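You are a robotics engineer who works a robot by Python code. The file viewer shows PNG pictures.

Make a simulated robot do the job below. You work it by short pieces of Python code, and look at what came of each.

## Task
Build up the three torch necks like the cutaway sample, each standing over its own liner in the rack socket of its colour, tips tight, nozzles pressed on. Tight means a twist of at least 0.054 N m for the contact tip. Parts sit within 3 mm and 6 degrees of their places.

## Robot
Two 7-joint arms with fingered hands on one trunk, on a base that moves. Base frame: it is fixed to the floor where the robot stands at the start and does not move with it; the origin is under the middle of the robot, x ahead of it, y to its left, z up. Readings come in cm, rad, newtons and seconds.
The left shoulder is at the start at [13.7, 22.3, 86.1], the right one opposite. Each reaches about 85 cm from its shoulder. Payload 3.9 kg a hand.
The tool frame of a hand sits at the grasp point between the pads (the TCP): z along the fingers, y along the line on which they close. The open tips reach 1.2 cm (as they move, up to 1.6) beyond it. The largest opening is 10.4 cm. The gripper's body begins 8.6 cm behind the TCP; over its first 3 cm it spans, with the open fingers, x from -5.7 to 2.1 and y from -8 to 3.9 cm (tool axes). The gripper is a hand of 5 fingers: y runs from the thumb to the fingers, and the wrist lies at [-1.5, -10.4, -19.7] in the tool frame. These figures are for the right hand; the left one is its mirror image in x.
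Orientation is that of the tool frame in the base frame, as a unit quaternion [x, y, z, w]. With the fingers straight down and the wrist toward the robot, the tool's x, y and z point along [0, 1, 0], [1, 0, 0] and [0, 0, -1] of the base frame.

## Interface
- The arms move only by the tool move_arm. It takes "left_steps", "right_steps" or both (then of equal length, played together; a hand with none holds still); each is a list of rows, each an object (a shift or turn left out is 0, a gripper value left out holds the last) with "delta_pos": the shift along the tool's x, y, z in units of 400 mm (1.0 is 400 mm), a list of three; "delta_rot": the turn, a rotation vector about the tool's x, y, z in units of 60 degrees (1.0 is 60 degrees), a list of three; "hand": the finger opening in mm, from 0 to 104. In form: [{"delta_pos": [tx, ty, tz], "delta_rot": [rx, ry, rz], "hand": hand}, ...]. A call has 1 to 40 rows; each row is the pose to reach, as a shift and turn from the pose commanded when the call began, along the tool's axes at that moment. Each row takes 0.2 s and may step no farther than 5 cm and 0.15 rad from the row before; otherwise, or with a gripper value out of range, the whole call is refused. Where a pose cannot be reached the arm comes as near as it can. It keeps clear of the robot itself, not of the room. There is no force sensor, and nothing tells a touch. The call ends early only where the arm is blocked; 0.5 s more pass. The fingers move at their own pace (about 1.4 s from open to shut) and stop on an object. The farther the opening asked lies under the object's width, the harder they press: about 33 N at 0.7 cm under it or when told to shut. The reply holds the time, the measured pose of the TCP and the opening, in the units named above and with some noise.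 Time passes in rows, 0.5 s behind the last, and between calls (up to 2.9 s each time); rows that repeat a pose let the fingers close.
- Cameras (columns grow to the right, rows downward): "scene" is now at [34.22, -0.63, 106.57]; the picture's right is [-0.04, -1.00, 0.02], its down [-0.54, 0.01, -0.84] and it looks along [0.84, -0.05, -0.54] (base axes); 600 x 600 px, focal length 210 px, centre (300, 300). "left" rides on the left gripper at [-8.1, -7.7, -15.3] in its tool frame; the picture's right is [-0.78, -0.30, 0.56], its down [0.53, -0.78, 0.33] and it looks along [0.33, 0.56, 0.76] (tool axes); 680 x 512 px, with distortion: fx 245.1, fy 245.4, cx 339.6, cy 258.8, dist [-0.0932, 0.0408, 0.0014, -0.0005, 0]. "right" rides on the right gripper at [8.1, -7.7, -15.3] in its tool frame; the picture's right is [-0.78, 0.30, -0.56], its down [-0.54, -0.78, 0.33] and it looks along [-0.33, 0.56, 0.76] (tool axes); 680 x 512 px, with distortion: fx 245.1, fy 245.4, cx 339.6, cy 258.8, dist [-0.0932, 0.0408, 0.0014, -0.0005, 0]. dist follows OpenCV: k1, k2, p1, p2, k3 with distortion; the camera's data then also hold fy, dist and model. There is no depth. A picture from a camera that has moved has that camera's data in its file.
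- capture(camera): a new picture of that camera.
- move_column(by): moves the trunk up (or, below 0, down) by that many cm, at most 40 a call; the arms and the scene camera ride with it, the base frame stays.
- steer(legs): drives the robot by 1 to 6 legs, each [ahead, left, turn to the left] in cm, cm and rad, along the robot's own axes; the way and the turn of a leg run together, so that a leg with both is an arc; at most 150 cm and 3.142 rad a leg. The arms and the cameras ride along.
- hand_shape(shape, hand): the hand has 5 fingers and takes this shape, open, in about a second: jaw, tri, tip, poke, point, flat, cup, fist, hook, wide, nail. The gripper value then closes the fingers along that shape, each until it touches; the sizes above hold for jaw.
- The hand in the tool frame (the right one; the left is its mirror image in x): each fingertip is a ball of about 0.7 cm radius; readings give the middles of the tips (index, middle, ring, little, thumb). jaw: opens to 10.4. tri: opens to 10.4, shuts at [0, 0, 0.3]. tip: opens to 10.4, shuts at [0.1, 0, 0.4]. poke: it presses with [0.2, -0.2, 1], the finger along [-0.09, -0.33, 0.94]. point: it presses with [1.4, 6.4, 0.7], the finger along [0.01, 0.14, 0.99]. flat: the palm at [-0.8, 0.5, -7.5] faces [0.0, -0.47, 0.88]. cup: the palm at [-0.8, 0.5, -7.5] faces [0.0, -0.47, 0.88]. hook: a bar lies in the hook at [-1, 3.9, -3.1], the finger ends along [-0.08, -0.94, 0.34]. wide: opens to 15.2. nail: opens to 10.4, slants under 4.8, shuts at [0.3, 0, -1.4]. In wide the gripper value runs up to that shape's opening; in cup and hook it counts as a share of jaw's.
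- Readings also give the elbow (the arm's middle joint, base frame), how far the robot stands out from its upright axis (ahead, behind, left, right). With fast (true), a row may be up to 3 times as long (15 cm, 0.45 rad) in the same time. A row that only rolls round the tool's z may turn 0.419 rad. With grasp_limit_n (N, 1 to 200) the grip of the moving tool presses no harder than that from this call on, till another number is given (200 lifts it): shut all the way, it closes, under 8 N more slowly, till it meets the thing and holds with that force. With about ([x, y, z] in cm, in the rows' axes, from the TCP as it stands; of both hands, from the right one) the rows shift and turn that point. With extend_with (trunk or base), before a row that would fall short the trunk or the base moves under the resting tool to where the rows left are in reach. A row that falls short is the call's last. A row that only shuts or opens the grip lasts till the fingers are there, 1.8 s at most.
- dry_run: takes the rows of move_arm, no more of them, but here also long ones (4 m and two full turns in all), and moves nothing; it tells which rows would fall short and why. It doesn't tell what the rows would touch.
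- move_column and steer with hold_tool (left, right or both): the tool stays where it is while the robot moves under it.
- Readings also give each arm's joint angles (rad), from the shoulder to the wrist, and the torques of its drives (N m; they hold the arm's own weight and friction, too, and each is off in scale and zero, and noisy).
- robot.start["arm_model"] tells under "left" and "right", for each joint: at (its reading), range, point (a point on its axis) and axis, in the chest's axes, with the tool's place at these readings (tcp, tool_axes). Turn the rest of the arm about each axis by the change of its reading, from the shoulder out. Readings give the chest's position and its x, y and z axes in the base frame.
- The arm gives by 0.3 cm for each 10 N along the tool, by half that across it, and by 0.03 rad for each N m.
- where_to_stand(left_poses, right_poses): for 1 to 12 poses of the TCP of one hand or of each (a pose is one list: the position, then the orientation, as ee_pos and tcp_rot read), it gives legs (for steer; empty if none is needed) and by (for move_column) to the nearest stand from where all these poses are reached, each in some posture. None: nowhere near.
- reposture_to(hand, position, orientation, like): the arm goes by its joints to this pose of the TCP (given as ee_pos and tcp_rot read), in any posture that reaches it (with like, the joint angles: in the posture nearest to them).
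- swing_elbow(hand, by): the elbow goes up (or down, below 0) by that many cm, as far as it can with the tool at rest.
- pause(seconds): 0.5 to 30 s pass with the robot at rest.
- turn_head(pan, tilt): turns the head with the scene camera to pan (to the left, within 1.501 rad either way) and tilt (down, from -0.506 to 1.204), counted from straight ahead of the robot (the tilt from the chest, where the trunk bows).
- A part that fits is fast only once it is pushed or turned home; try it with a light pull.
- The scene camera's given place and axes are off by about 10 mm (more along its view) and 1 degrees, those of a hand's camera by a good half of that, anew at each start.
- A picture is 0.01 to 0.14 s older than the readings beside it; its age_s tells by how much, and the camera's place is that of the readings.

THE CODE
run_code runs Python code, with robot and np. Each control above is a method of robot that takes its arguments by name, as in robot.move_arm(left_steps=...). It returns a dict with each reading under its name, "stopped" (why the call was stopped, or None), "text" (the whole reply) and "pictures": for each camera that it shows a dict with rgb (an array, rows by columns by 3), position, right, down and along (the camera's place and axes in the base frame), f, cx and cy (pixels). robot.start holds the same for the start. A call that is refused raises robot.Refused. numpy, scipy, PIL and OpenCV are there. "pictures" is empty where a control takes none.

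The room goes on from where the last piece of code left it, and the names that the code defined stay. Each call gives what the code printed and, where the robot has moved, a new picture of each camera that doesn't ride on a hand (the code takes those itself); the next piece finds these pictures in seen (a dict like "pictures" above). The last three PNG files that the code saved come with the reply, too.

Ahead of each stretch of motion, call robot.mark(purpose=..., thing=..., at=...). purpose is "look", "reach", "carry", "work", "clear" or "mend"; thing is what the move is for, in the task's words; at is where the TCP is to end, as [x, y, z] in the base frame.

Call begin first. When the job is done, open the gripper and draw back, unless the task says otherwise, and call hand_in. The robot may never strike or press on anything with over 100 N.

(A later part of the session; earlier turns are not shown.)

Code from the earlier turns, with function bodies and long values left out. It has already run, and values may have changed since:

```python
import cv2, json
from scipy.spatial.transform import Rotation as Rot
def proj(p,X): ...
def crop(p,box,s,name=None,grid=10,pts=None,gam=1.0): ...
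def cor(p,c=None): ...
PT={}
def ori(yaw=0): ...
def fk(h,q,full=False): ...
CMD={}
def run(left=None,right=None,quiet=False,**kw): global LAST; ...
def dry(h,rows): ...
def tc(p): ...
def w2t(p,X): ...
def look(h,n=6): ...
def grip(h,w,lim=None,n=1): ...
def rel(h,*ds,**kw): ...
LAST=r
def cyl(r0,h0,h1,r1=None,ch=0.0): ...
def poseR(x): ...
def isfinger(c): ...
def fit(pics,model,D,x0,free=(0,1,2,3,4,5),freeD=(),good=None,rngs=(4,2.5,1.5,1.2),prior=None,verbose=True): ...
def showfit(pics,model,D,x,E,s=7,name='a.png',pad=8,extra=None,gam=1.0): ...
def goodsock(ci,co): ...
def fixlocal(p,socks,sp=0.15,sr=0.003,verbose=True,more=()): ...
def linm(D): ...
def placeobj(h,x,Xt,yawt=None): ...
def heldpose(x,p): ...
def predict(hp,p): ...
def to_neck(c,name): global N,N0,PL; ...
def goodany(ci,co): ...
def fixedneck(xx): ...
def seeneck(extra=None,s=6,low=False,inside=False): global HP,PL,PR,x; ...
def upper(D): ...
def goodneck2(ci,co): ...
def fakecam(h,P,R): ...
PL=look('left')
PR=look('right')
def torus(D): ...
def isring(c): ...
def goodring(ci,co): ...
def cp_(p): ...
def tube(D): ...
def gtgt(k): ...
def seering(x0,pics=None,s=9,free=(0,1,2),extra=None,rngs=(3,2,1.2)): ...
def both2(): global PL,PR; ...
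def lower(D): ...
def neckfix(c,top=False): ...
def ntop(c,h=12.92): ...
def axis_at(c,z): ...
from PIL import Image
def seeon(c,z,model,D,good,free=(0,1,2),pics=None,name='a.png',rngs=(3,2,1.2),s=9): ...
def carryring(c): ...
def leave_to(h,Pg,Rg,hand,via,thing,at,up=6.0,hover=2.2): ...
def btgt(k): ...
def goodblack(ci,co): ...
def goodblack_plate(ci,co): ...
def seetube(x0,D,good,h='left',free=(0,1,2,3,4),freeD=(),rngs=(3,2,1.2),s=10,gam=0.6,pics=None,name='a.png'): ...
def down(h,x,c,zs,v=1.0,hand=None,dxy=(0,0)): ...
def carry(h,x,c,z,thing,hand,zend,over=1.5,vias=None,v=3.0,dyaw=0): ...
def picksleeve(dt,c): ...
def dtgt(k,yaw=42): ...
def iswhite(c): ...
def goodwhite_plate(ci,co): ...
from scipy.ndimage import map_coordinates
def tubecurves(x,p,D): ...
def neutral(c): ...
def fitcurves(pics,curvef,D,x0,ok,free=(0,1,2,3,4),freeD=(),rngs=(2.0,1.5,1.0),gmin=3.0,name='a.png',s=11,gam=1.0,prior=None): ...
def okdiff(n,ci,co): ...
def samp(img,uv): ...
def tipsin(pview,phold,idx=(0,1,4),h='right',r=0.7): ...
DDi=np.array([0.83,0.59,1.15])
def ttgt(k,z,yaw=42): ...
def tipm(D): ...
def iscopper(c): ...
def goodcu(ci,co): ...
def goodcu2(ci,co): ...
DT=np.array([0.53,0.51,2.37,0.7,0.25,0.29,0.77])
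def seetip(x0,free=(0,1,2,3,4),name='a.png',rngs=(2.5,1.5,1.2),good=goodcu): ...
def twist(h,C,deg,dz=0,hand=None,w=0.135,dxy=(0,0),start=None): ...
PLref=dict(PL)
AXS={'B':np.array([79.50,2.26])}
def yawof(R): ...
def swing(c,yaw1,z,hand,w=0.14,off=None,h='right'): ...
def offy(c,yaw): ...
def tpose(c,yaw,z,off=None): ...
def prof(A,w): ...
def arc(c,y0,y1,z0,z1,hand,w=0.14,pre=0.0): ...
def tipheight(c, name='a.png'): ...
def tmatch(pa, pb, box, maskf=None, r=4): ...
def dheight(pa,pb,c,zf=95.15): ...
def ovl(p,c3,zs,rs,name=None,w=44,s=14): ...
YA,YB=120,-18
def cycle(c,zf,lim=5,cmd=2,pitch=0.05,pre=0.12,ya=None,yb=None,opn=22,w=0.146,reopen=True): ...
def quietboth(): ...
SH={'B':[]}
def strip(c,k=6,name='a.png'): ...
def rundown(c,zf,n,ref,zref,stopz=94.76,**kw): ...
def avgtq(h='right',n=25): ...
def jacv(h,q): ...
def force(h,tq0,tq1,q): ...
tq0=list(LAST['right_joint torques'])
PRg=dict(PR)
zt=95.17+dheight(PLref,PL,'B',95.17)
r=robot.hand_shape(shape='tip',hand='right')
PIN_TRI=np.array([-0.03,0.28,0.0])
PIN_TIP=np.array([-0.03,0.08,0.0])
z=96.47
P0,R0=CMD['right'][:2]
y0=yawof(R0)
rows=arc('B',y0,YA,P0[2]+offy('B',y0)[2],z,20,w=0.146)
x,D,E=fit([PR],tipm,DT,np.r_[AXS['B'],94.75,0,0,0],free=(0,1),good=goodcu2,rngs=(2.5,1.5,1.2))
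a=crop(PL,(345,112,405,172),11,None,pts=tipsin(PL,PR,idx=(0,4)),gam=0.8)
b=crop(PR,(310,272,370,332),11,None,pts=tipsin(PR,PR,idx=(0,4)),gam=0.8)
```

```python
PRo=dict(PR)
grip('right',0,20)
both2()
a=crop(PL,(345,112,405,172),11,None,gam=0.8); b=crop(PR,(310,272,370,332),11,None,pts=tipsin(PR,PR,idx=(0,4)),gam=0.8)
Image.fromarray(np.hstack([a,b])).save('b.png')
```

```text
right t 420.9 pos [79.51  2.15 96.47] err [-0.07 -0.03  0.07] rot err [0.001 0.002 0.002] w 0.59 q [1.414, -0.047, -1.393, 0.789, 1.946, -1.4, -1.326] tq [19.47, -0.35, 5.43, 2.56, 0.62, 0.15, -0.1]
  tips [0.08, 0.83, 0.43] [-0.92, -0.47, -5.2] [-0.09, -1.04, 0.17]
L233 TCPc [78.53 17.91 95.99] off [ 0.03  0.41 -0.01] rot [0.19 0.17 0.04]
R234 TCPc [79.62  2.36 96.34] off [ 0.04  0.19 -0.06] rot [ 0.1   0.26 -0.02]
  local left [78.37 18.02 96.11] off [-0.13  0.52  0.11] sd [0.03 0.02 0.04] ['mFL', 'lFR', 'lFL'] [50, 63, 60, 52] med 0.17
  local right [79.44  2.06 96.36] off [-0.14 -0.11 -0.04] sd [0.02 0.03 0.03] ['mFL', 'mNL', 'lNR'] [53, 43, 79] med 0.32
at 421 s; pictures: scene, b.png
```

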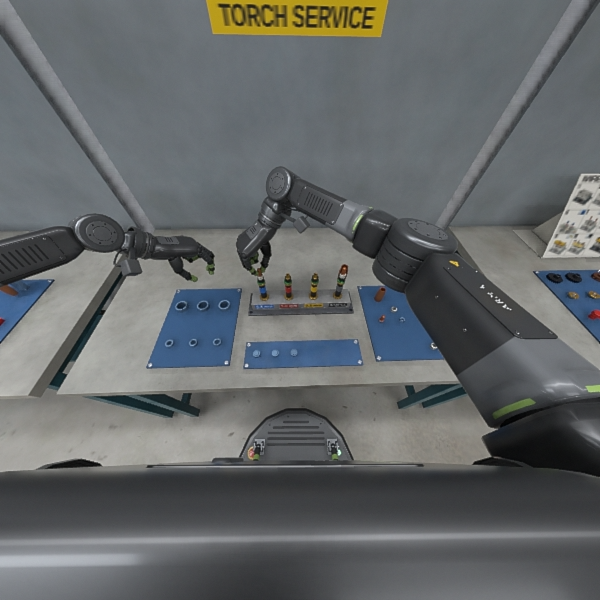

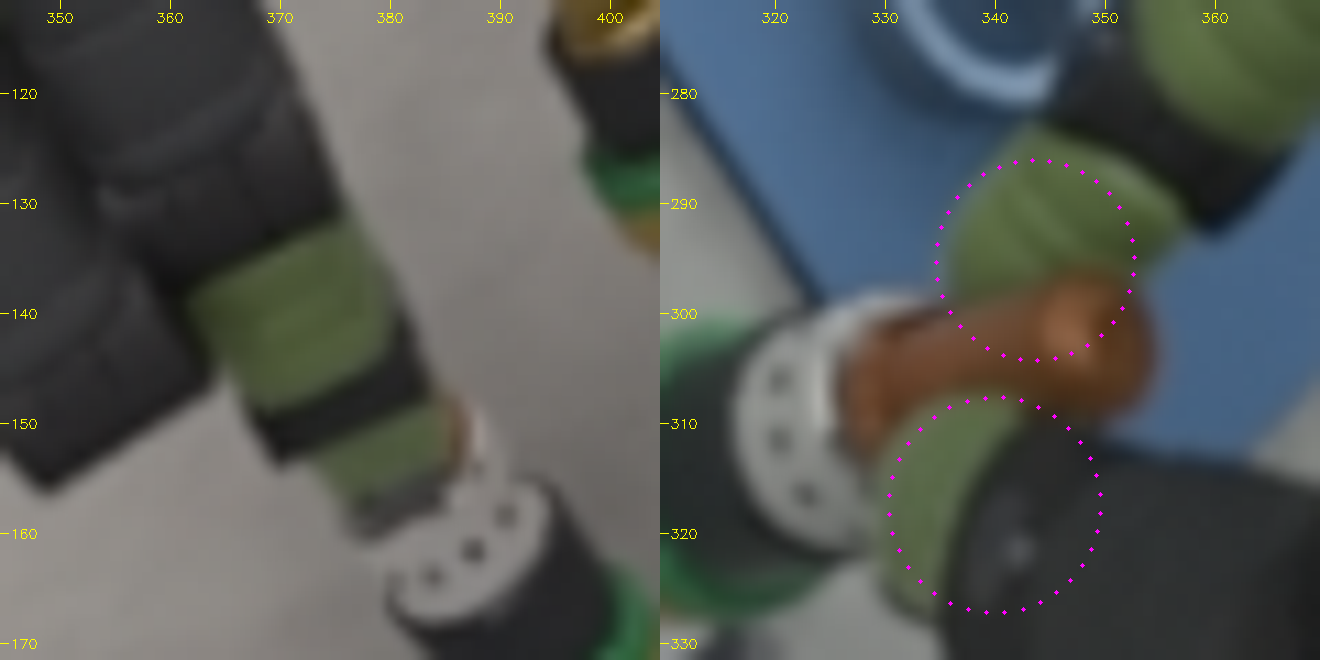

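```python
run(right=arc('B',YA,55,96.47,96.42,0,w=0.12))
print(LAST['right_fingertips'])
both2()
a=crop(PL,(345,112,405,172),11,None,gam=0.8); b=crop(PR,(310,272,370,332),11,None,gam=0.8)
Image.fromarray(np.hstack([a,b])).save('b.png')
```

```text
right t 423.8 pos [79.76  1.56 96.43] err [ 0.32 -0.55 -0.01] rot err [ 0.     0.    -0.009] w 0.51 q [1.555, 0.218, -1.698, 1.492, 1.281, -0.833, 0.449] tq [17.67, -3.79, 8.5, 3.36, 0.4, 1.57, 0.23]
[[0.34, 0.22, 0.21], [-0.88, -0.25, -5.94], [-2.5, -0.38, -6.61], [-3.72, -0.5, -7.15], [0.63, -0.41, 0.06]]
L235 TCPc [78.6  17.73 96.08] off [0.1  0.23 0.08] rot [ 0.3   0.17 -0.02]
R236 TCPc [79.8   1.78 96.53] off [ 0.36 -0.33  0.09] rot [-0.01 -0.09 -0.4 ]
  local left [78.53 17.88 96.17] off [0.03 0.38 0.17] sd [0.03 0.02 0.04] ['mFL', 'lFR', 'lFL'] [53, 53, 57, 48] med 0.22
  local right [79.78  1.77 96.29] off [ 0.34 -0.34 -0.15] sd [0.03 0.02 0.02] ['mFL', 'lFR', 'lNR', 'lNL'] [47, 54, 61] med 0.27
at 424 s; pictures: scene, b.png
```

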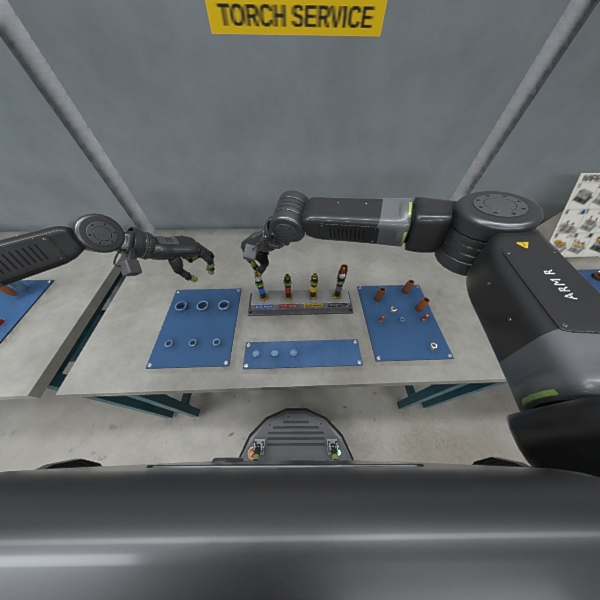

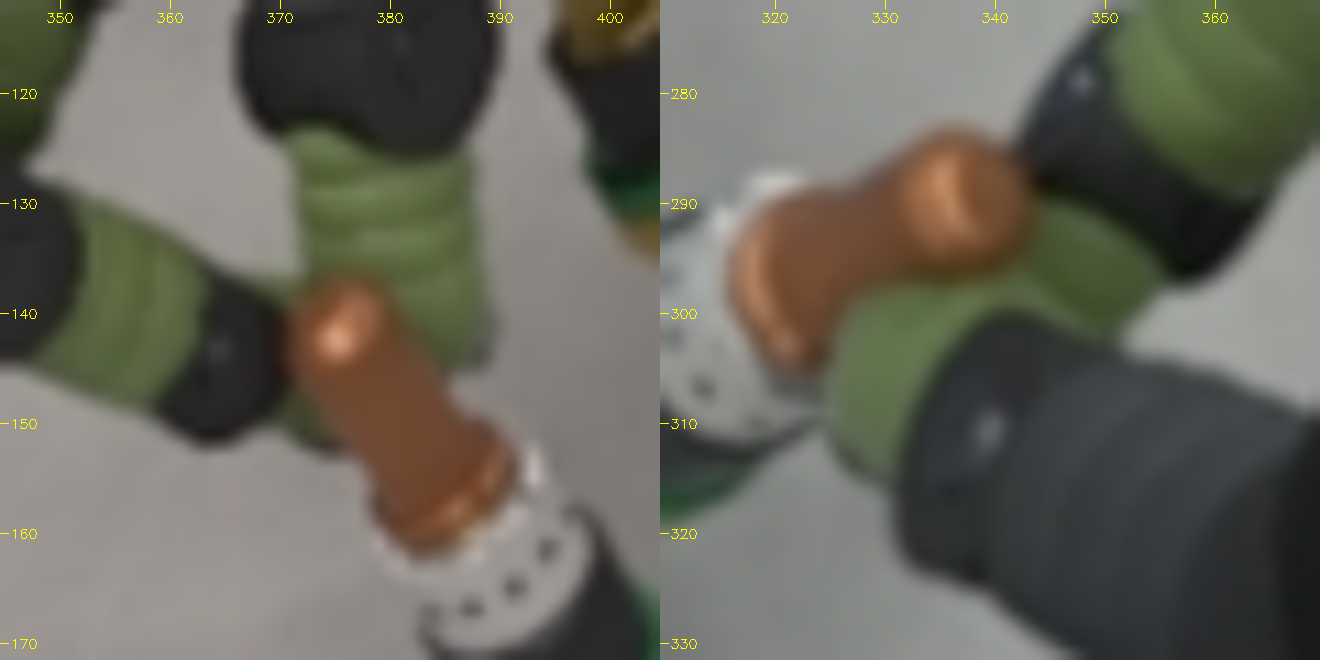

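```python
robot.mark(purpose='mend',thing='contact tip on the blue neck',at=[79.45,2.2,96.4])
tqa=list(LAST['right_joint torques'])
grip('right',24)
force('right',LAST['right_joint torques'],tqa,LAST['right_joint angles'])
both2()
zt=95.17+dheight(PLref,PL,'B',95.17)
x=seetip(np.r_[AXS['B'],zt,0,0,0],free=(0,1,2),name='a.png'); SH['B'].append((dict(PL),dict(PR),x[2]))
xd,_=fitcurves([PL,PR],tubecurves,DDi,np.r_[PT['sB'][:2],93.45,0,0,0],okdiff,free=(0,1,2),rngs=(1.5,1.0,1.0),name='c.png')
strip('B',4,'b.png')
```

```text
right t 425.1 pos [79.52  2.13 96.49] err [0.08 0.02 0.05] rot err [ 0.     0.    -0.005] w 2.44 q [1.555, 0.213, -1.696, 1.492, 1.285, -0.833, 0.447] tq [17.4, -0.46, 7.34, 1.02, -0.33, 0.63, -0.04]
  tips [-0.04, 1.91, 0.39] [-0.85, -0.4, -4.86] [0.01, -1.99, 0.26]
  force on hand [ 3.5 -4.5 -1.4] resid [ 0.46 -0.02 -0.25  0.21 -0.06 -0.    0.05]
L237 TCPc [78.61 17.82 96.04] off [0.11 0.32 0.04] rot [0.23 0.23 0.03]
R238 TCPc [79.51  2.22 96.57] off [0.07 0.11 0.13] rot [ 0.02  0.08 -0.14]
  local left [78.4  18.02 96.11] off [-0.1   0.52  0.11] sd [0.03 0.02 0.04] ['mFL', 'lFR', 'lFL'] [52, 60, 52, 53] med 0.19
  local right [79.41  2.22 96.44] off [-0.03  0.11 -0.  ] sd [0.02 0.01 0.02] ['mFL', 'lFR', 'lNR', 'lNL'] [57, 54, 61] med 0.18
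tip [1.76 2.83] neck [-0.44 -0.3 ] dz -0.418 side 0.0
fit [79.5   2.25 94.76] tilt/yaw deg [0. 0. 0.] n [36, 49] med res 0.19 sd [0.009 0.005 0.013] 
  flange in tool [-0.05  0.08  1.68]
fit [79.47  2.26 93.5 ] tilt [0. 0.] D [0.83 0.59 1.15] n [40, 51] med 0.28 sd [0.012 0.008 0.014]
at 425 s; pictures: scene, a.png, c.png, b.png
```

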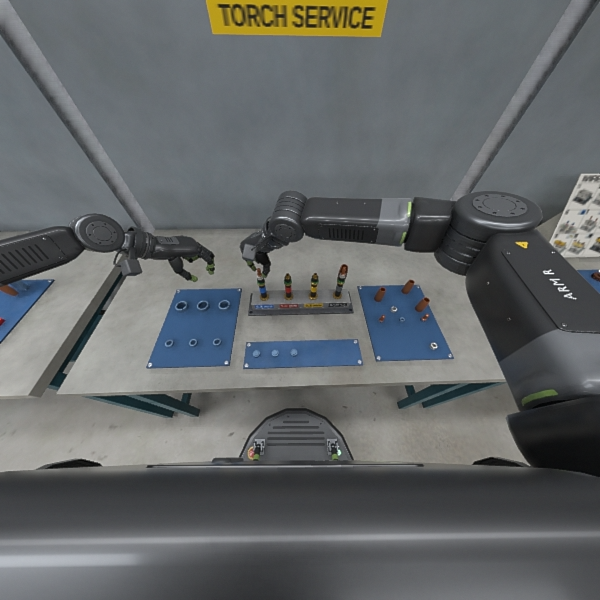

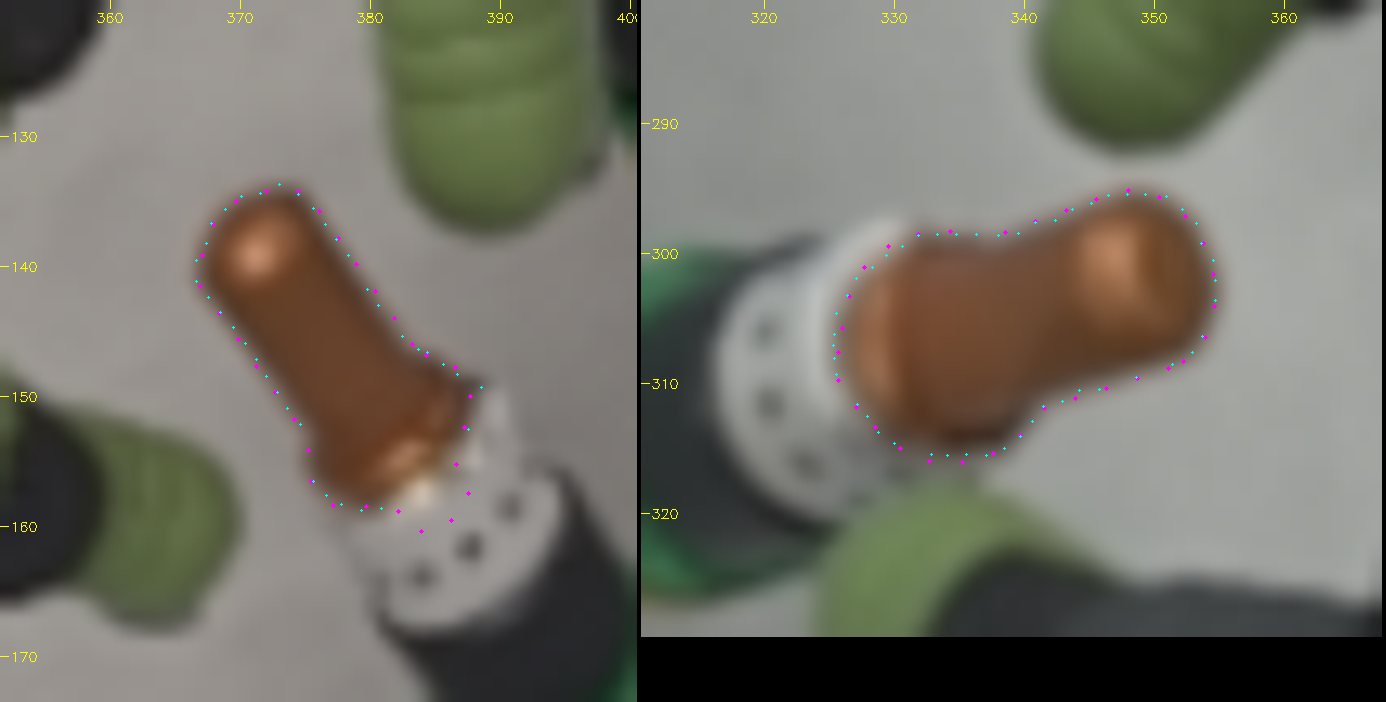

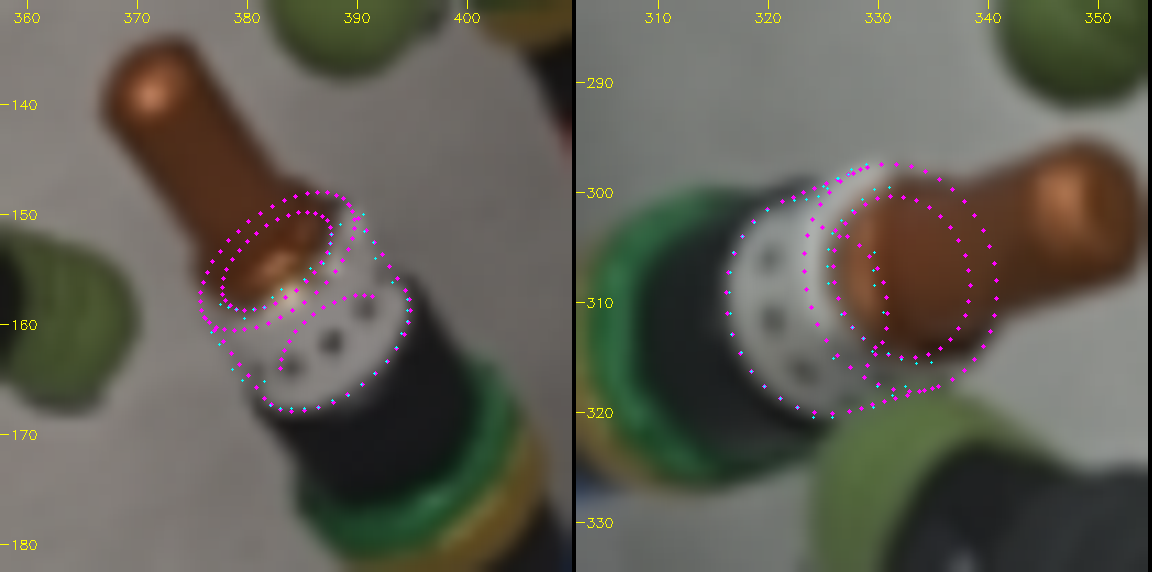

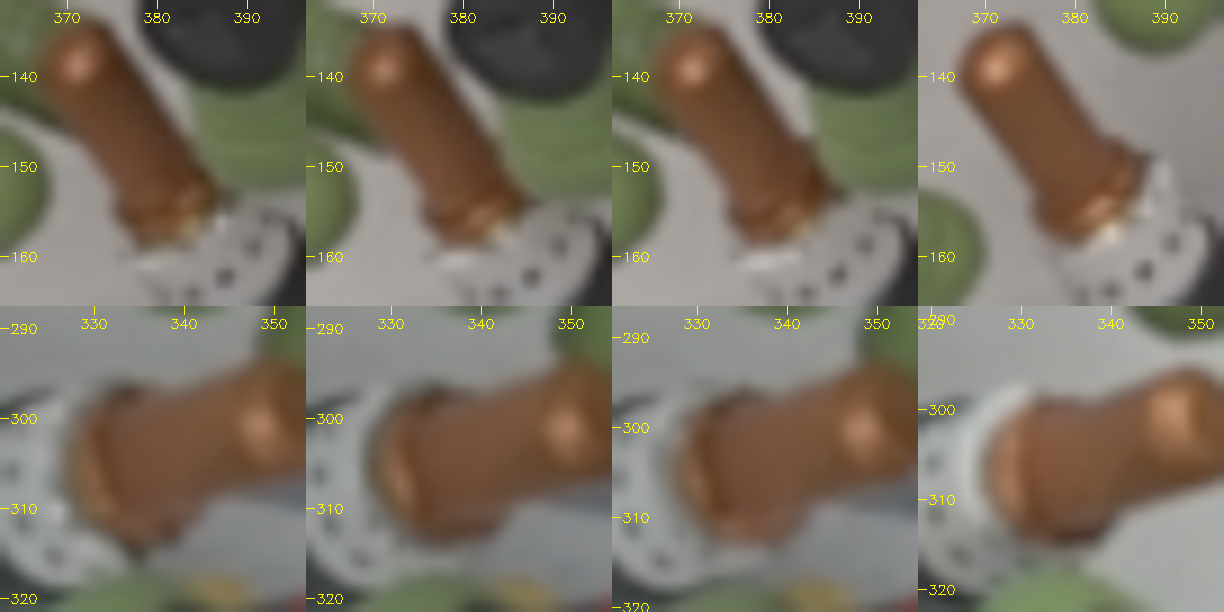

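```python
def collar(p,c3,zf,angs=None):
    # radius of the collar's outline against azimuth, from copper/non-copper edges
    q=cor(p); ca=np.arctan2(q['position'][1]-c3[1],q['position'][0]-c3[0]); out=[]
    for a in np.radians(np.arange(-130,131,5)):
        z=zf+(0.04 if abs(a)<np.radians(80) else 0.2 if abs(a)>np.radians(100) else 0.12)
        rr=np.arange(0.35,1.05,0.01); X=np.c_[c3[0]+rr*np.cos(ca+a),c3[1]+rr*np.sin(ca+a),np.full(len(rr),z)]
        C=samp(p,proj(q,X)); red=(C[:,0]-C[:,1])/(C.sum(1)+1e-3)
        ri=np.median(red[:15]); ro=np.median(red[-12:])
        if ri-ro<0.06 or isfinger(C[-5]): out.append((np.degrees(ca+a),np.nan)); continue
        k=np.where(red<(ri+ro)/2)[0]; k=k[k>10]
        out.append((np.degrees(ca+a),rr[k[0]] if len(k) else np.nan))
    return np.array(out)
import matplotlib
```

```text
Traceback (most recent call last):
  File "code168", line 13, in <module>
    import matplotlib
ModuleNotFoundError: No module named 'matplotlib'
at 425 s; pictures: none, as the robot has not moved
```

```python
def topview(p,c3,z,half=1.1,n=260,gam=0.7):
    q=cor(p); g=np.linspace(-half,half,n); Xg,Yg=np.meshgrid(g,g)
    X=np.c_[c3[0]-Yg.ravel(),c3[1]-Xg.ravel(),np.full(n*n,z)]
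    uv=proj(q,X); I=np.stack([map_coordinates(p['rgb'][...,k],[uv[:,1],uv[:,0]],order=3) for k in range(3)],-1).reshape(n,n,3)
    return (np.clip(I/170,0,1)**gam*255).astype(np.uint8)
ims=[topview(pr,AXS['B'],z+0.12) for pl,pr,z in SH['B'][-7:]]
im2=[topview(pl,AXS['B'],z+0.12) for pl,pr,z in SH['B'][-7:]]
Image.fromarray(np.vstack([np.hstack(ims),np.hstack(im2)])).save('a.png')
def hires(h,n=24):
    return look(h,n)
a=crop(PL,(366,138,398,170),22,None,gam=0.8); b=crop(PR,(314,290,346,322),22,None,gam=0.8)
Image.fromarray(np.hstack([a,b])).save('b.png')
```

```text
at 425 s; pictures: a.png, b.png
```

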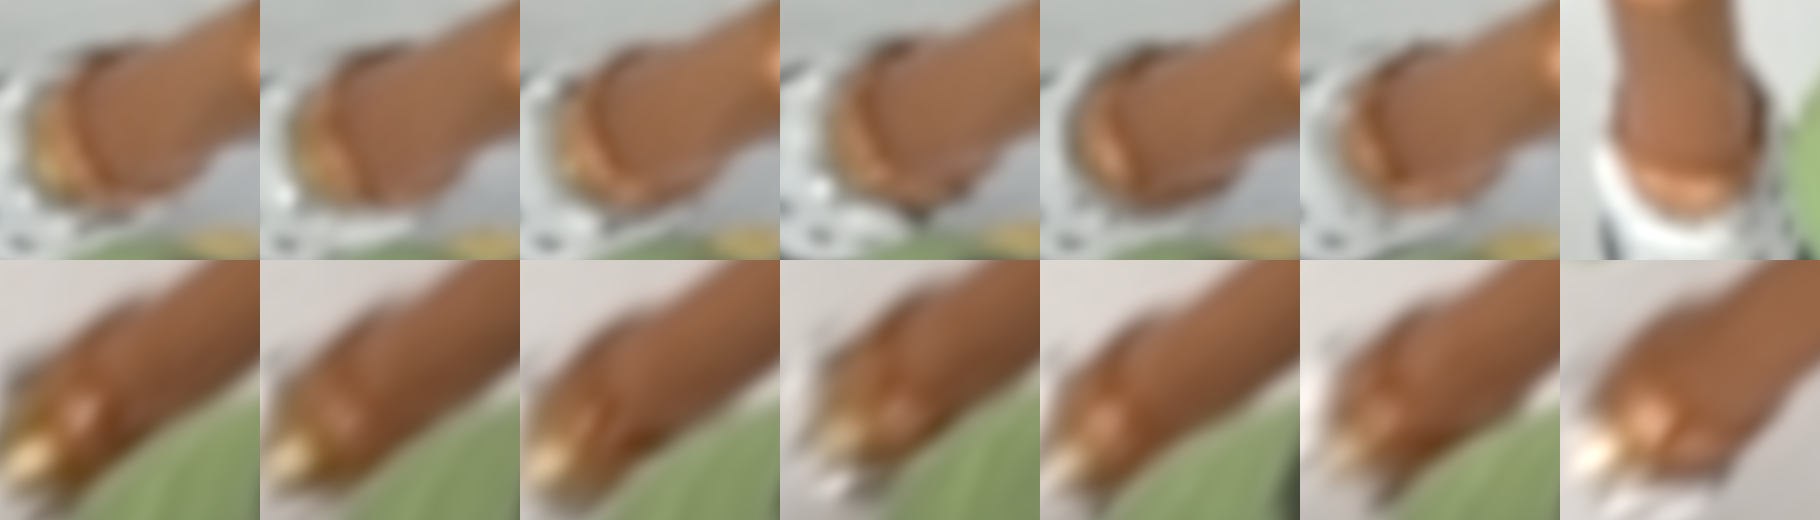

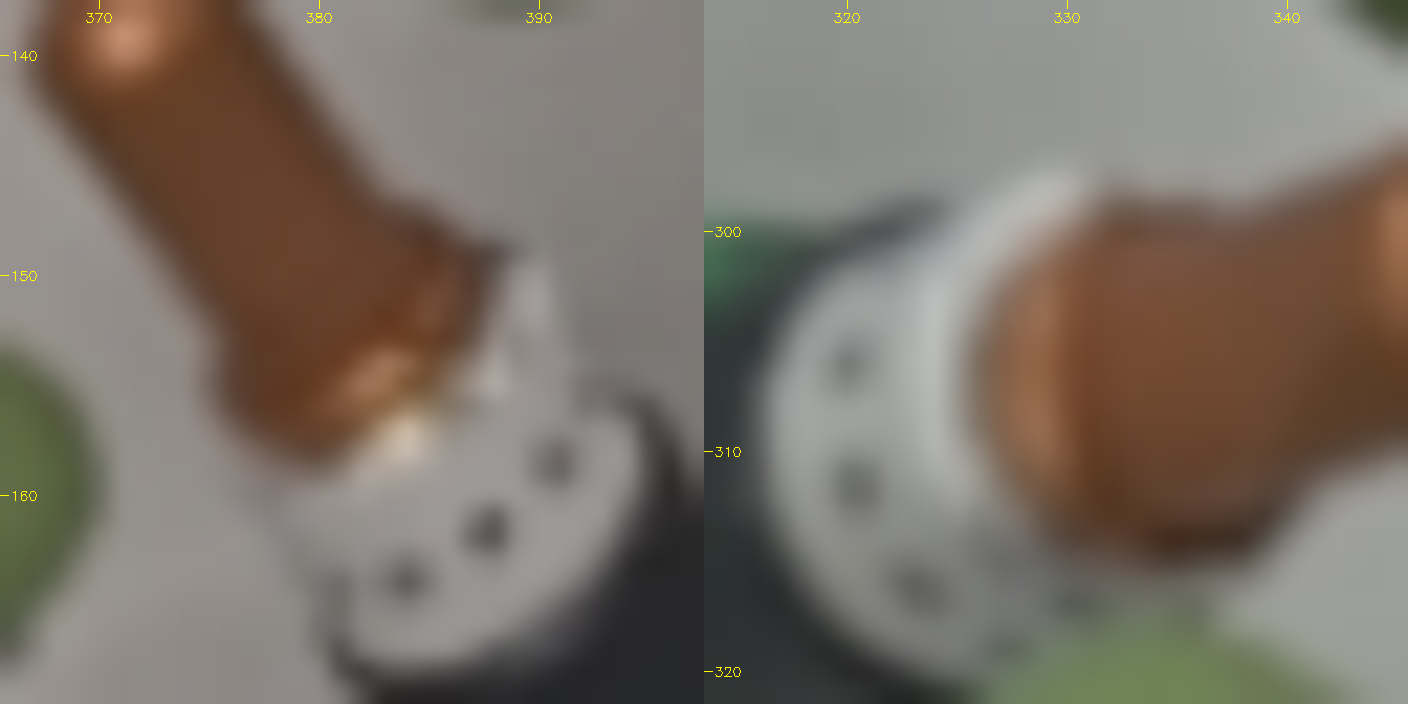

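```python
robot.mark(purpose='work',thing='contact tip on the blue neck',at=[79.45,2.2,96.4])
PA=(dict(PL),dict(PR))
grip('right',3,14)
quietboth(); SEQ=[(dict(PL),dict(PR),LAST['right_fingertips'],55)]
def step(c,dyaw,cmd,dz=0):
    P0,R0=CMD['right'][:2]; y0=yawof(R0); z0=P0[2]+offy(c,y0)[2]
    n=max(2,int(np.ceil(abs(dyaw)/5)))
    rows=[tpose(c,y0+dyaw*(i+1)/n,z0+dz*(i+1)/n)+(cmd,) for i in range(n)]
    run(right=rows,quiet=True); quietboth(); f=LAST['right_fingertips']
    SEQ.append((dict(PL),dict(PR),f,y0+dyaw)); print(round(y0+dyaw),'w',LAST['right_width'],f[0],f[4],'tq',LAST['right_joint torques'],'pos',LAST['right_ee_pos'])
def showseq(k=5,name='a.png',c='B'):
    ims=[]
    for pl,pr,f,yw in SEQ[-k:]:
        ul=proj(cor(pl),np.array([np.r_[AXS[c],95.5]]))[0].round().astype(int)
        ims.append(np.vstack([crop(pl,(ul[0]-22,ul[1]-22,ul[0]+22,ul[1]+22),9,None,gam=0.7),crop(pr,(314,284,358,328),9,None,gam=0.7)]))
    Image.fromarray(np.hstack(ims)).save(name)
step('B',-15,3)
showseq()
```

```text
right t 426.4 pos [79.52  2.16 96.44] err [ 0.08  0.05 -0.  ] rot err [ 0.     0.    -0.003] w 0.58 q [1.553, 0.213, -1.696, 1.492, 1.283, -0.833, 0.447] tq [17.48, 0.42, 7.46, 1.22, -0.36, 0.71, -0.02]
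  tips [0.27, 0.75, 0.41] [-0.79, -0.43, -4.96] [0.0, -1.22, 0.27]
40 w 0.13 [0.28, -0.22, 0.05] [-0.39, -0.68, 0.15] tq [19.68, 4.02, 7.6, -2.03, -1.84, -0.09, -0.17] pos [79.04, 2.41, 96.41]
at 428 s; pictures: scene, a.png
```

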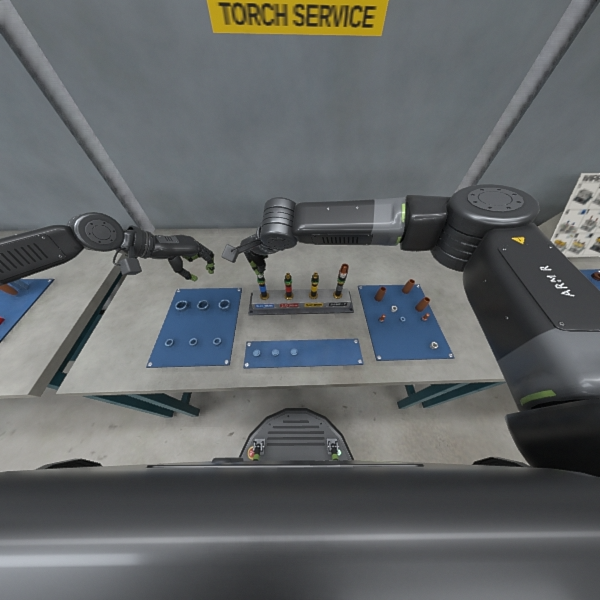

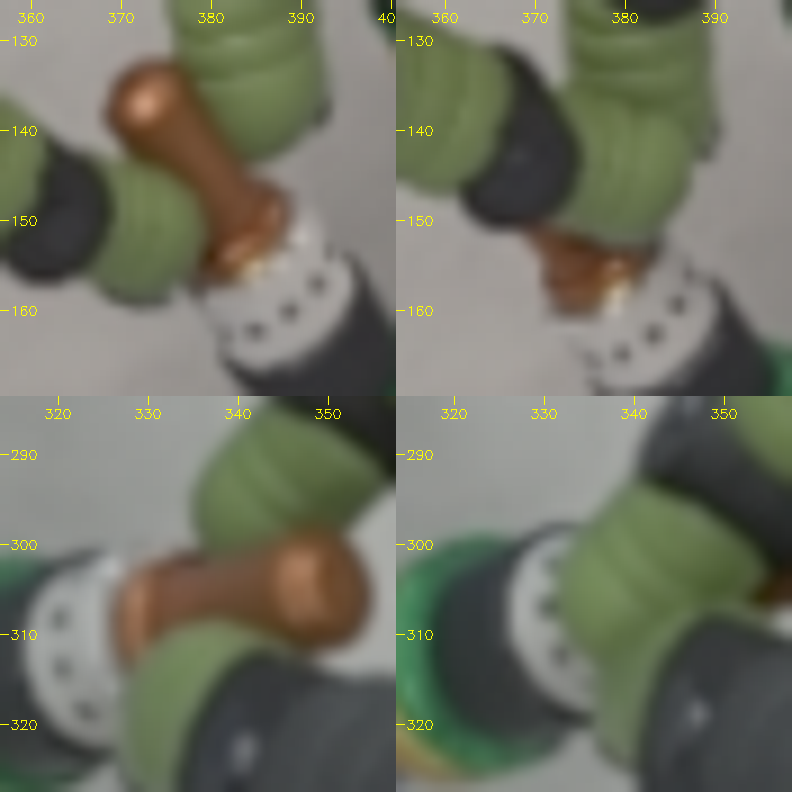

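```python
robot.mark(purpose='mend',thing='contact tip on the blue neck',at=[79.45,2.2,96.4])
grip('right',24)
both2()
PB=(dict(PL),dict(PR))
ims=[np.vstack([crop(pl,(366,138,398,170),16,None,gam=0.8),cv2.resize(topview(pr,AXS['B'],94.88,n=256),(512,512),interpolation=cv2.INTER_CUBIC)]) for pl,pr in (PA,PB)]
Image.fromarray(np.hstack(ims)).save('a.png')
x=seetip(np.r_[AXS['B'],94.75,0,0,0],free=(0,1,2),name='b.png')
```

```text
right t 428.9 pos [79.46  2.1  96.54] err [ 0.04 -0.01  0.08] rot err [-0.003 -0.005 -0.001] w 2.61 q [1.581, 0.187, -1.726, 1.555, 1.079, -0.939, 0.871] tq [17.07, -0.07, 7.32, 0.54, -0.46, 0.56, -0.11]
  tips [0.04, 2.02, 0.38] [-0.88, -0.35, -4.69] [-0.02, -2.11, 0.33]
L243 TCPc [78.42 17.77 96.13] off [-0.08  0.27  0.13] rot [ 0.11  0.15 -0.04]
R244 TCPc [79.4   2.28 96.4 ] off [-0.02  0.17 -0.06] rot [ 0.01 -0.21 -0.03]
  local left [78.4  18.04 96.14] off [-0.1   0.54  0.14] sd [0.03 0.02 0.04] ['mFL', 'lFR', 'lFL'] [46, 59, 58, 53] med 0.19
  local right [79.42  2.27 96.46] off [-0.    0.16  0.  ] sd [0.03 0.02 0.03] ['mFL', 'lFR'] [6, 46, 57, 68] med 0.2
fit [79.51  2.24 94.75] tilt/yaw deg [0. 0. 0.] n [35, 42] med res 0.17 sd [0.01  0.006 0.013] 
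  flange in tool [-0.08  0.04  1.71]
at 429 s; pictures: scene, a.png, b.png
```

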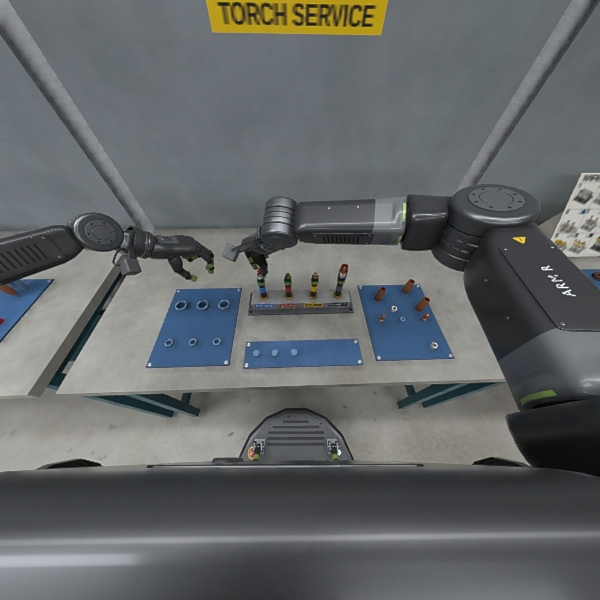

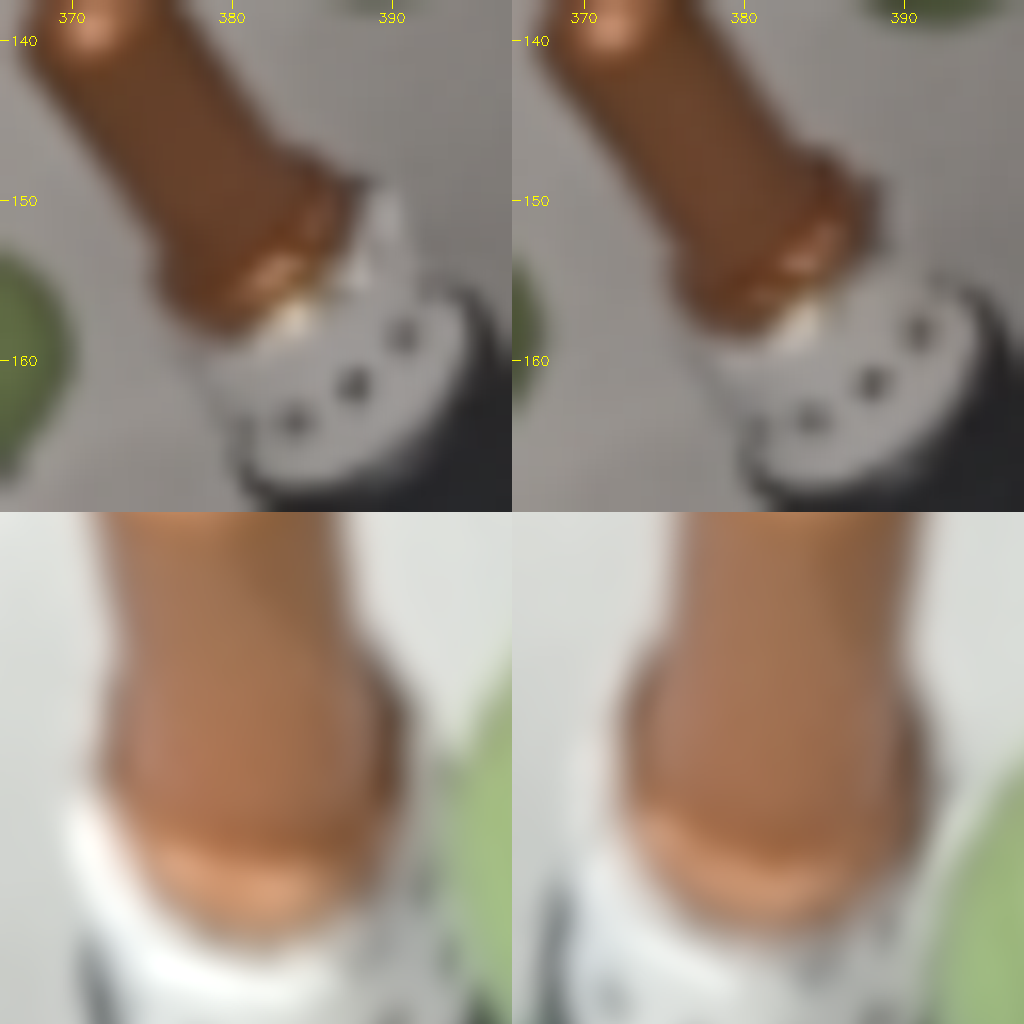

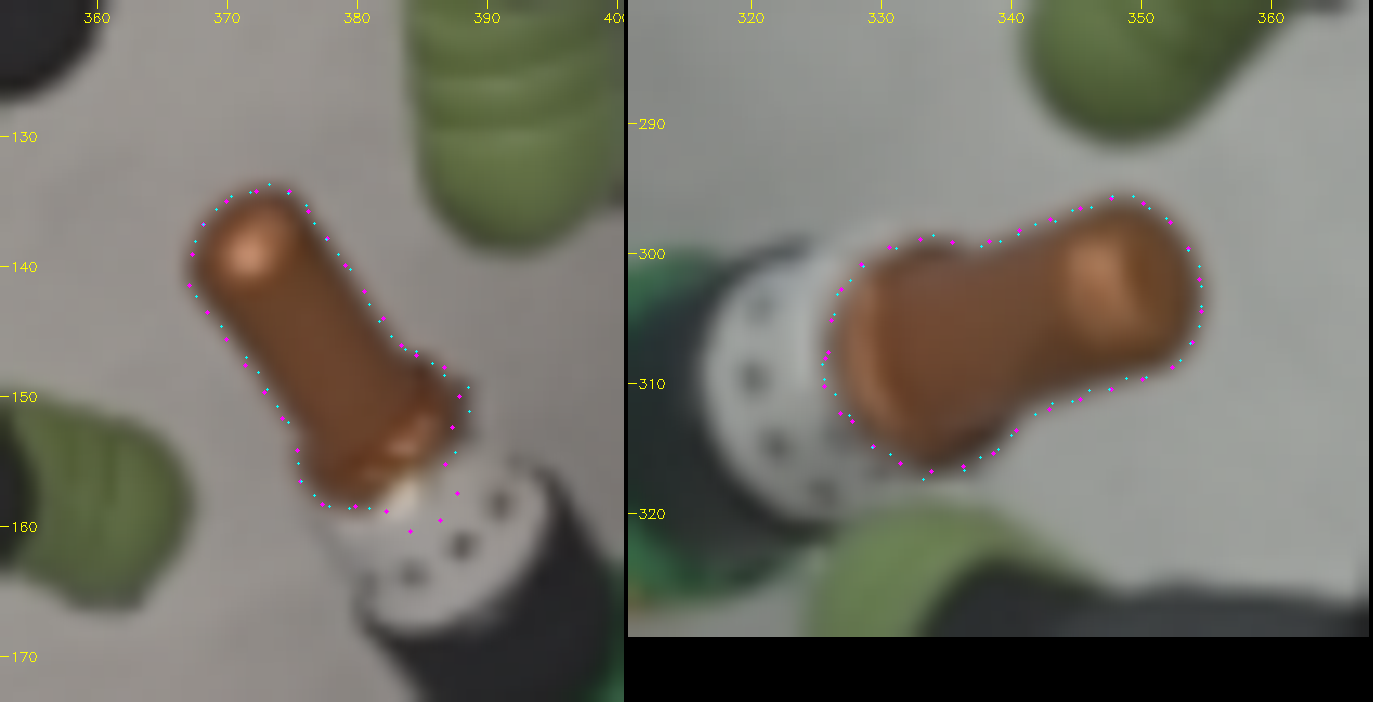

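```python
def hexm(D):
    rb,rt,H,rf,hf,rs,Ls=D; a=np.arange(6)*np.pi/3; pts=[]
    for da in (-0.06,0.06):
        for z,r in ((0,0.71),(0.04,0.735),(hf-0.04,0.735),(hf,0.70)): pts.append(np.c_[r*np.cos(a+da),r*np.sin(a+da),np.full(6,z)])
    return [cyl(rb,hf,H,r1=rt,ch=0.2),np.vstack(pts)]
def silh(p,x,box,ss=4,blur=0.75,model=hexm):
    q=cor(p); W=(box[2]-box[0])*ss; H=(box[3]-box[1])*ss; M=np.zeros((H,W),np.uint8); R=poseR(x)
    for pts in model(DT):
        uv=(proj(q,pts@R.T+x[:3])-box[:2]+0.5)*ss-0.5
        cv2.fillConvexPoly(M,cv2.convexHull((uv*16).round().astype(np.int32)),255,lineType=cv2.LINE_AA,shift=4)
    M=cv2.GaussianBlur(M.astype(np.float32)/255,(0,0),blur*ss)
    return cv2.resize(M,(box[2]-box[0],box[3]-box[1]),interpolation=cv2.INTER_AREA)
def hexcost(p,c3,zf):
    q=cor(p); u=proj(q,np.array([[c3[0],c3[1],zf+0.12]]))[0]; sc=np.linalg.norm(proj(q,np.array([[c3[0],c3[1],zf+0.12]])+q['right'])[0]-u)
    hw=int(sc*1.05)+1; box=np.array([u[0]-hw,u[1]-hw,u[0]+hw+1,u[1]+hw+1]).round().astype(int)
    I=p['rgb'][box[1]:box[3],box[0]:box[2]].astype(float)
    A=I[...,2]/(I.mean(-1)*0+1)      # blue channel: dark on copper, bright on bench and diffuser
    fin=cv2.dilate(isfinger(I).astype(np.uint8),np.ones((3,3)))>0
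    x=np.r_[c3[0],c3[1],zf,0,0,0]; S0=silh(p,x,box,model=lambda D:tipm(D)[:2])
    yy,xx=np.mgrid[box[1]:box[3],box[0]:box[2]]
    m=(S0>0.03)&(S0<0.97)&~fin&(np.hypot(xx-u[0],yy-u[1])<sc*0.95)
    red=(I[...,0]-I[...,2])/(I[...,0]+I[...,2]); out=[]
    for yw in np.arange(0,60,3):
        x[5]=np.radians(yw); S=silh(p,x,box); gy,gx=np.gradient(S); gm=np.hypot(gx,gy)
        B=np.stack([np.ones_like(S),S,S*S,gx,gy,gm],-1)[m]
        co,res,_,_=np.linalg.lstsq(B,red[m],rcond=None); out.append(np.mean((B@co-red[m])**2))
    return np.array(out)
def hexang(pics,c3,zf,verbose=True):
    C=[hexcost(p,c3,zf) for p in pics]; ys=np.radians(np.arange(0,60,3)*6); res=[]
    for c in C+[sum(c/c.mean() for c in C)]:
        z=-np.mean(c/c.mean()*np.exp(1j*ys))*2; res.append((round(np.degrees(np.angle(z))/6%60,1),round(abs(z),2)))
    if verbose: print('hex',res)
    return res[-1][0]
for pl,pr,z in SH['B']: hexang([pl,pr],AXS['B'],np.clip(z,94.75,95.1) if z>94.7 else 94.84)
print('A,B'); hexang(PA,AXS['B'],94.76); hexang(PB,AXS['B'],94.75)
```

```text
hex [(np.float64(18.5), np.float64(0.06)), (np.float64(56.5), np.float64(0.07)), (np.float64(5.2), np.float64(0.03))]
hex [(np.float64(17.5), np.float64(0.06)), (np.float64(52.4), np.float64(0.08)), (np.float64(1.8), np.float64(0.02))]
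hex [(np.float64(17.5), np.float64(0.11)), (np.float64(7.0), np.float64(0.04)), (np.float64(15.0), np.float64(0.06))]
hex [(np.float64(19.7), np.float64(0.09)), (np.float64(1.1), np.float64(0.05)), (np.float64(14.5), np.float64(0.04))]
hex [(np.float64(17.2), np.float64(0.15)), (np.float64(30.7), np.float64(0.06)), (np.float64(20.7), np.float64(0.09))]
hex [(np.float64(19.9), np.float64(0.11)), (np.float64(56.3), np.float64(0.17)), (np.float64(3.0), np.float64(0.05))]
hex [(np.float64(12.1), np.float64(0.19)), (np.float64(11.4), np.float64(0.22)), (np.float64(11.7), np.float64(0.2))]
hex [(np.float64(14.9), np.float64(0.15)), (np.float64(41.8), np.float64(0.1)), (np.float64(20.2), np.float64(0.03))]
hex [(np.float64(10.6), np.float64(0.1)), (np.float64(42.8), np.float64(0.21)), (np.float64(44.5), np.float64(0.06))]
hex [(np.float64(21.8), np.float64(0.2)), (np.float64(47.4), np.float64(0.06)), (np.float64(23.6), np.float64(0.07))]
A,B
hex [(np.float64(21.7), np.float64(0.2)), (np.float64(46.7), np.float64(0.09)), (np.float64(25.0), np.float64(0.07))]
hex [(np.float64(19.9), np.float64(0.1)), (np.float64(11.3), np.float64(0.18)), (np.float64(14.4), np.float64(0.13))]
at 429 s; pictures: none, as the robot has not moved
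```

```python
PINT=np.array([-0.07,0.24,0.52]); TILT=-35
def Ry(d): return Rot.from_euler('y',d,degrees=True).as_matrix()
def tposeT(c,yaw,zg,tilt=None,pin=None):
    R=ori(yaw)@Ry(TILT if tilt is None else tilt); return (np.r_[AXS[c],zg]-R@(PINT if pin is None else pin)-offy(c,yaw),R)
def arcT(c,y0,y1,z0,z1,hand,t0=None,t1=None,w=0.14):
    t0=TILT if t0 is None else t0; t1=TILT if t1 is None else t1
    s=prof(np.hypot(np.radians(y1-y0),np.radians(t1-t0)),w)
    return [tposeT(c,y0+a*(y1-y0),z0+a*(z1-z0),t0+a*(t1-t0))+(hand,) for a in s]
for ya in (140,160,180):
    rows=arcT('B',40,ya,96.0,96.15,24,t0=0); print(ya,len(rows),dry('right',rows)[:200])
rows=arcT('B',40,140,96.0,96.15,24,t0=0)+arcT('B',140,20,96.15,96.15,24); print(len(rows),dry('right',rows)[:300])
cp=np.array(LAST['chest position']); cR=np.array(LAST['chest axes']).T; q=np.array(LAST['right_joint angles'])
for yw in (160,140,120,100,80,60,40,20):
    P,R=tposeT('B',yw,96.15); print(yw,'cam',(P+R@(8.1,-7.7,-15.3)).round(0),'wrist',(P+R@(-1.5,-10.4,-19.7)).round(0))
```

```text
140 16 every row is in reach
right fingertips at the last pose, as now bent (base frame): [[78.1, 3.3, 96.1], [78.6, 0.1, 100.8], [79.3, 0.6, 102.4], [79.7, 0.9, 103.6], [81.2, 0.7, 96.2]]
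160 18 every row is in reach
right fingertips at the last pose, as now bent (base frame): [[77.9, 2.8, 96.1], [79.4, -0.1, 100.8], [79.9, 0.6, 102.4], [80.2, 1.0, 103.6], [81.6, 1.3, 96.2]]
180 20 every row is in reach
right fingertips at the last pose, as now bent (base frame): [[77.8, 2.2, 96.1], [80.2, 0.0, 100.8], [80.5, 0.8, 102.4], [80.6, 1.3, 103.6], [81.8, 2.1, 96.2]]
33 every row is in reach
right fingertips at the last pose, as now bent (base frame): [[81.1, 2.9, 96.2], [78.1, 4.1, 100.9], [78.1, 3.2, 102.5], [78.2, 2.7, 103.7], [77.3, 1.5, 96.3]]
160 cam [ 82. -15. 104.] wrist [ 86. -11. 113.]
140 cam [ 76. -15. 104.] wrist [ 81. -13. 113.]
120 cam [ 70. -12. 104.] wrist [ 76. -12. 113.]
100 cam [ 65.  -8. 104.] wrist [ 71. -10. 113.]
80 cam [ 63.  -3. 104.] wrist [ 67.  -6. 114.]
60 cam [ 62.   3. 104.] wrist [ 65.  -2. 114.]
40 cam [ 63.   9. 104.] wrist [ 65.   3. 114.]
20 cam [ 67.  14. 104.] wrist [ 66.   8. 114.]
at 429 s; pictures: scene
```

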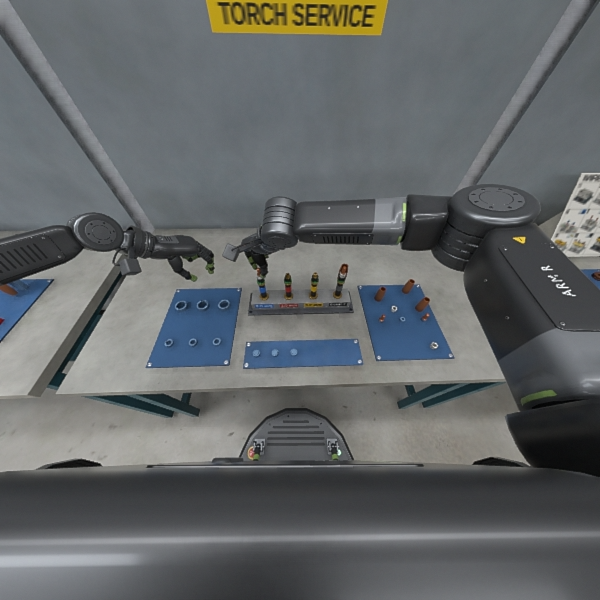

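```python
robot.mark(purpose='work',thing='contact tip on the blue neck',at=[79.3,2.1,96.5])
r=robot.hand_shape(shape='tri',hand='right'); print(r['stopped'],r['right_width'])
PIN=PIN_TRI
run(right=arcT('B',40,50,95.95,96.15,24,t0=0))
both2(); REF=(dict(PL),dict(PR))
x=seetip(np.r_[AXS['B'],94.75,0,0,0],free=(0,1,2),name='a.png')
P,R=tc(PR); print('pinch point',(P+R@PINT).round(2))
a=crop(PL,(345,112,405,172),11,None,pts=tipsin(PL,PR),gam=0.8); b=crop(PR,(310,272,370,332),11,None,pts=tipsin(PR,PR),gam=0.8)
Image.fromarray(np.hstack([a,b])).save('b.png')
```

```text
None 9.67
right t 431.7 pos [79.05  2.14 96.65] err [-0.03 -0.06  0.09] rot err [-0.005 -0.002 -0.003] w 2.6 q [1.684, -0.026, -1.918, 1.637, 0.731, -1.23, 0.888] tq [16.45, 1.24, 6.82, 0.13, -0.8, -0.16, -0.07]
L245 TCPc [78.41 17.74 96.1 ] off [-0.09  0.24  0.1 ] rot [ 0.14  0.18 -0.08]
R246 TCPc [79.17  2.26 96.55] off [ 0.09  0.07 -0.01] rot [-0.2  -0.07 -0.22]
  local left [78.41 18.01 96.08] off [-0.09  0.51  0.08] sd [0.03 0.02 0.04] ['mFL', 'lFR', 'lFL'] [53, 68, 66, 58] med 0.18
  local right [79.    2.38 96.46] off [-0.08  0.19 -0.1 ] sd [0.03 0.01 0.03] ['lFR'] [23, 87, 81, 71] med 0.17
fit [79.49  2.27 94.75] tilt/yaw deg [0. 0. 0.] n [30, 37] med res 0.19 sd [0.014 0.008 0.012] 
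  flange in tool [0.62 0.23 1.66]
pinch point [79.43  2.34 96.08]
at 432 s; pictures: scene, a.png, b.png
```

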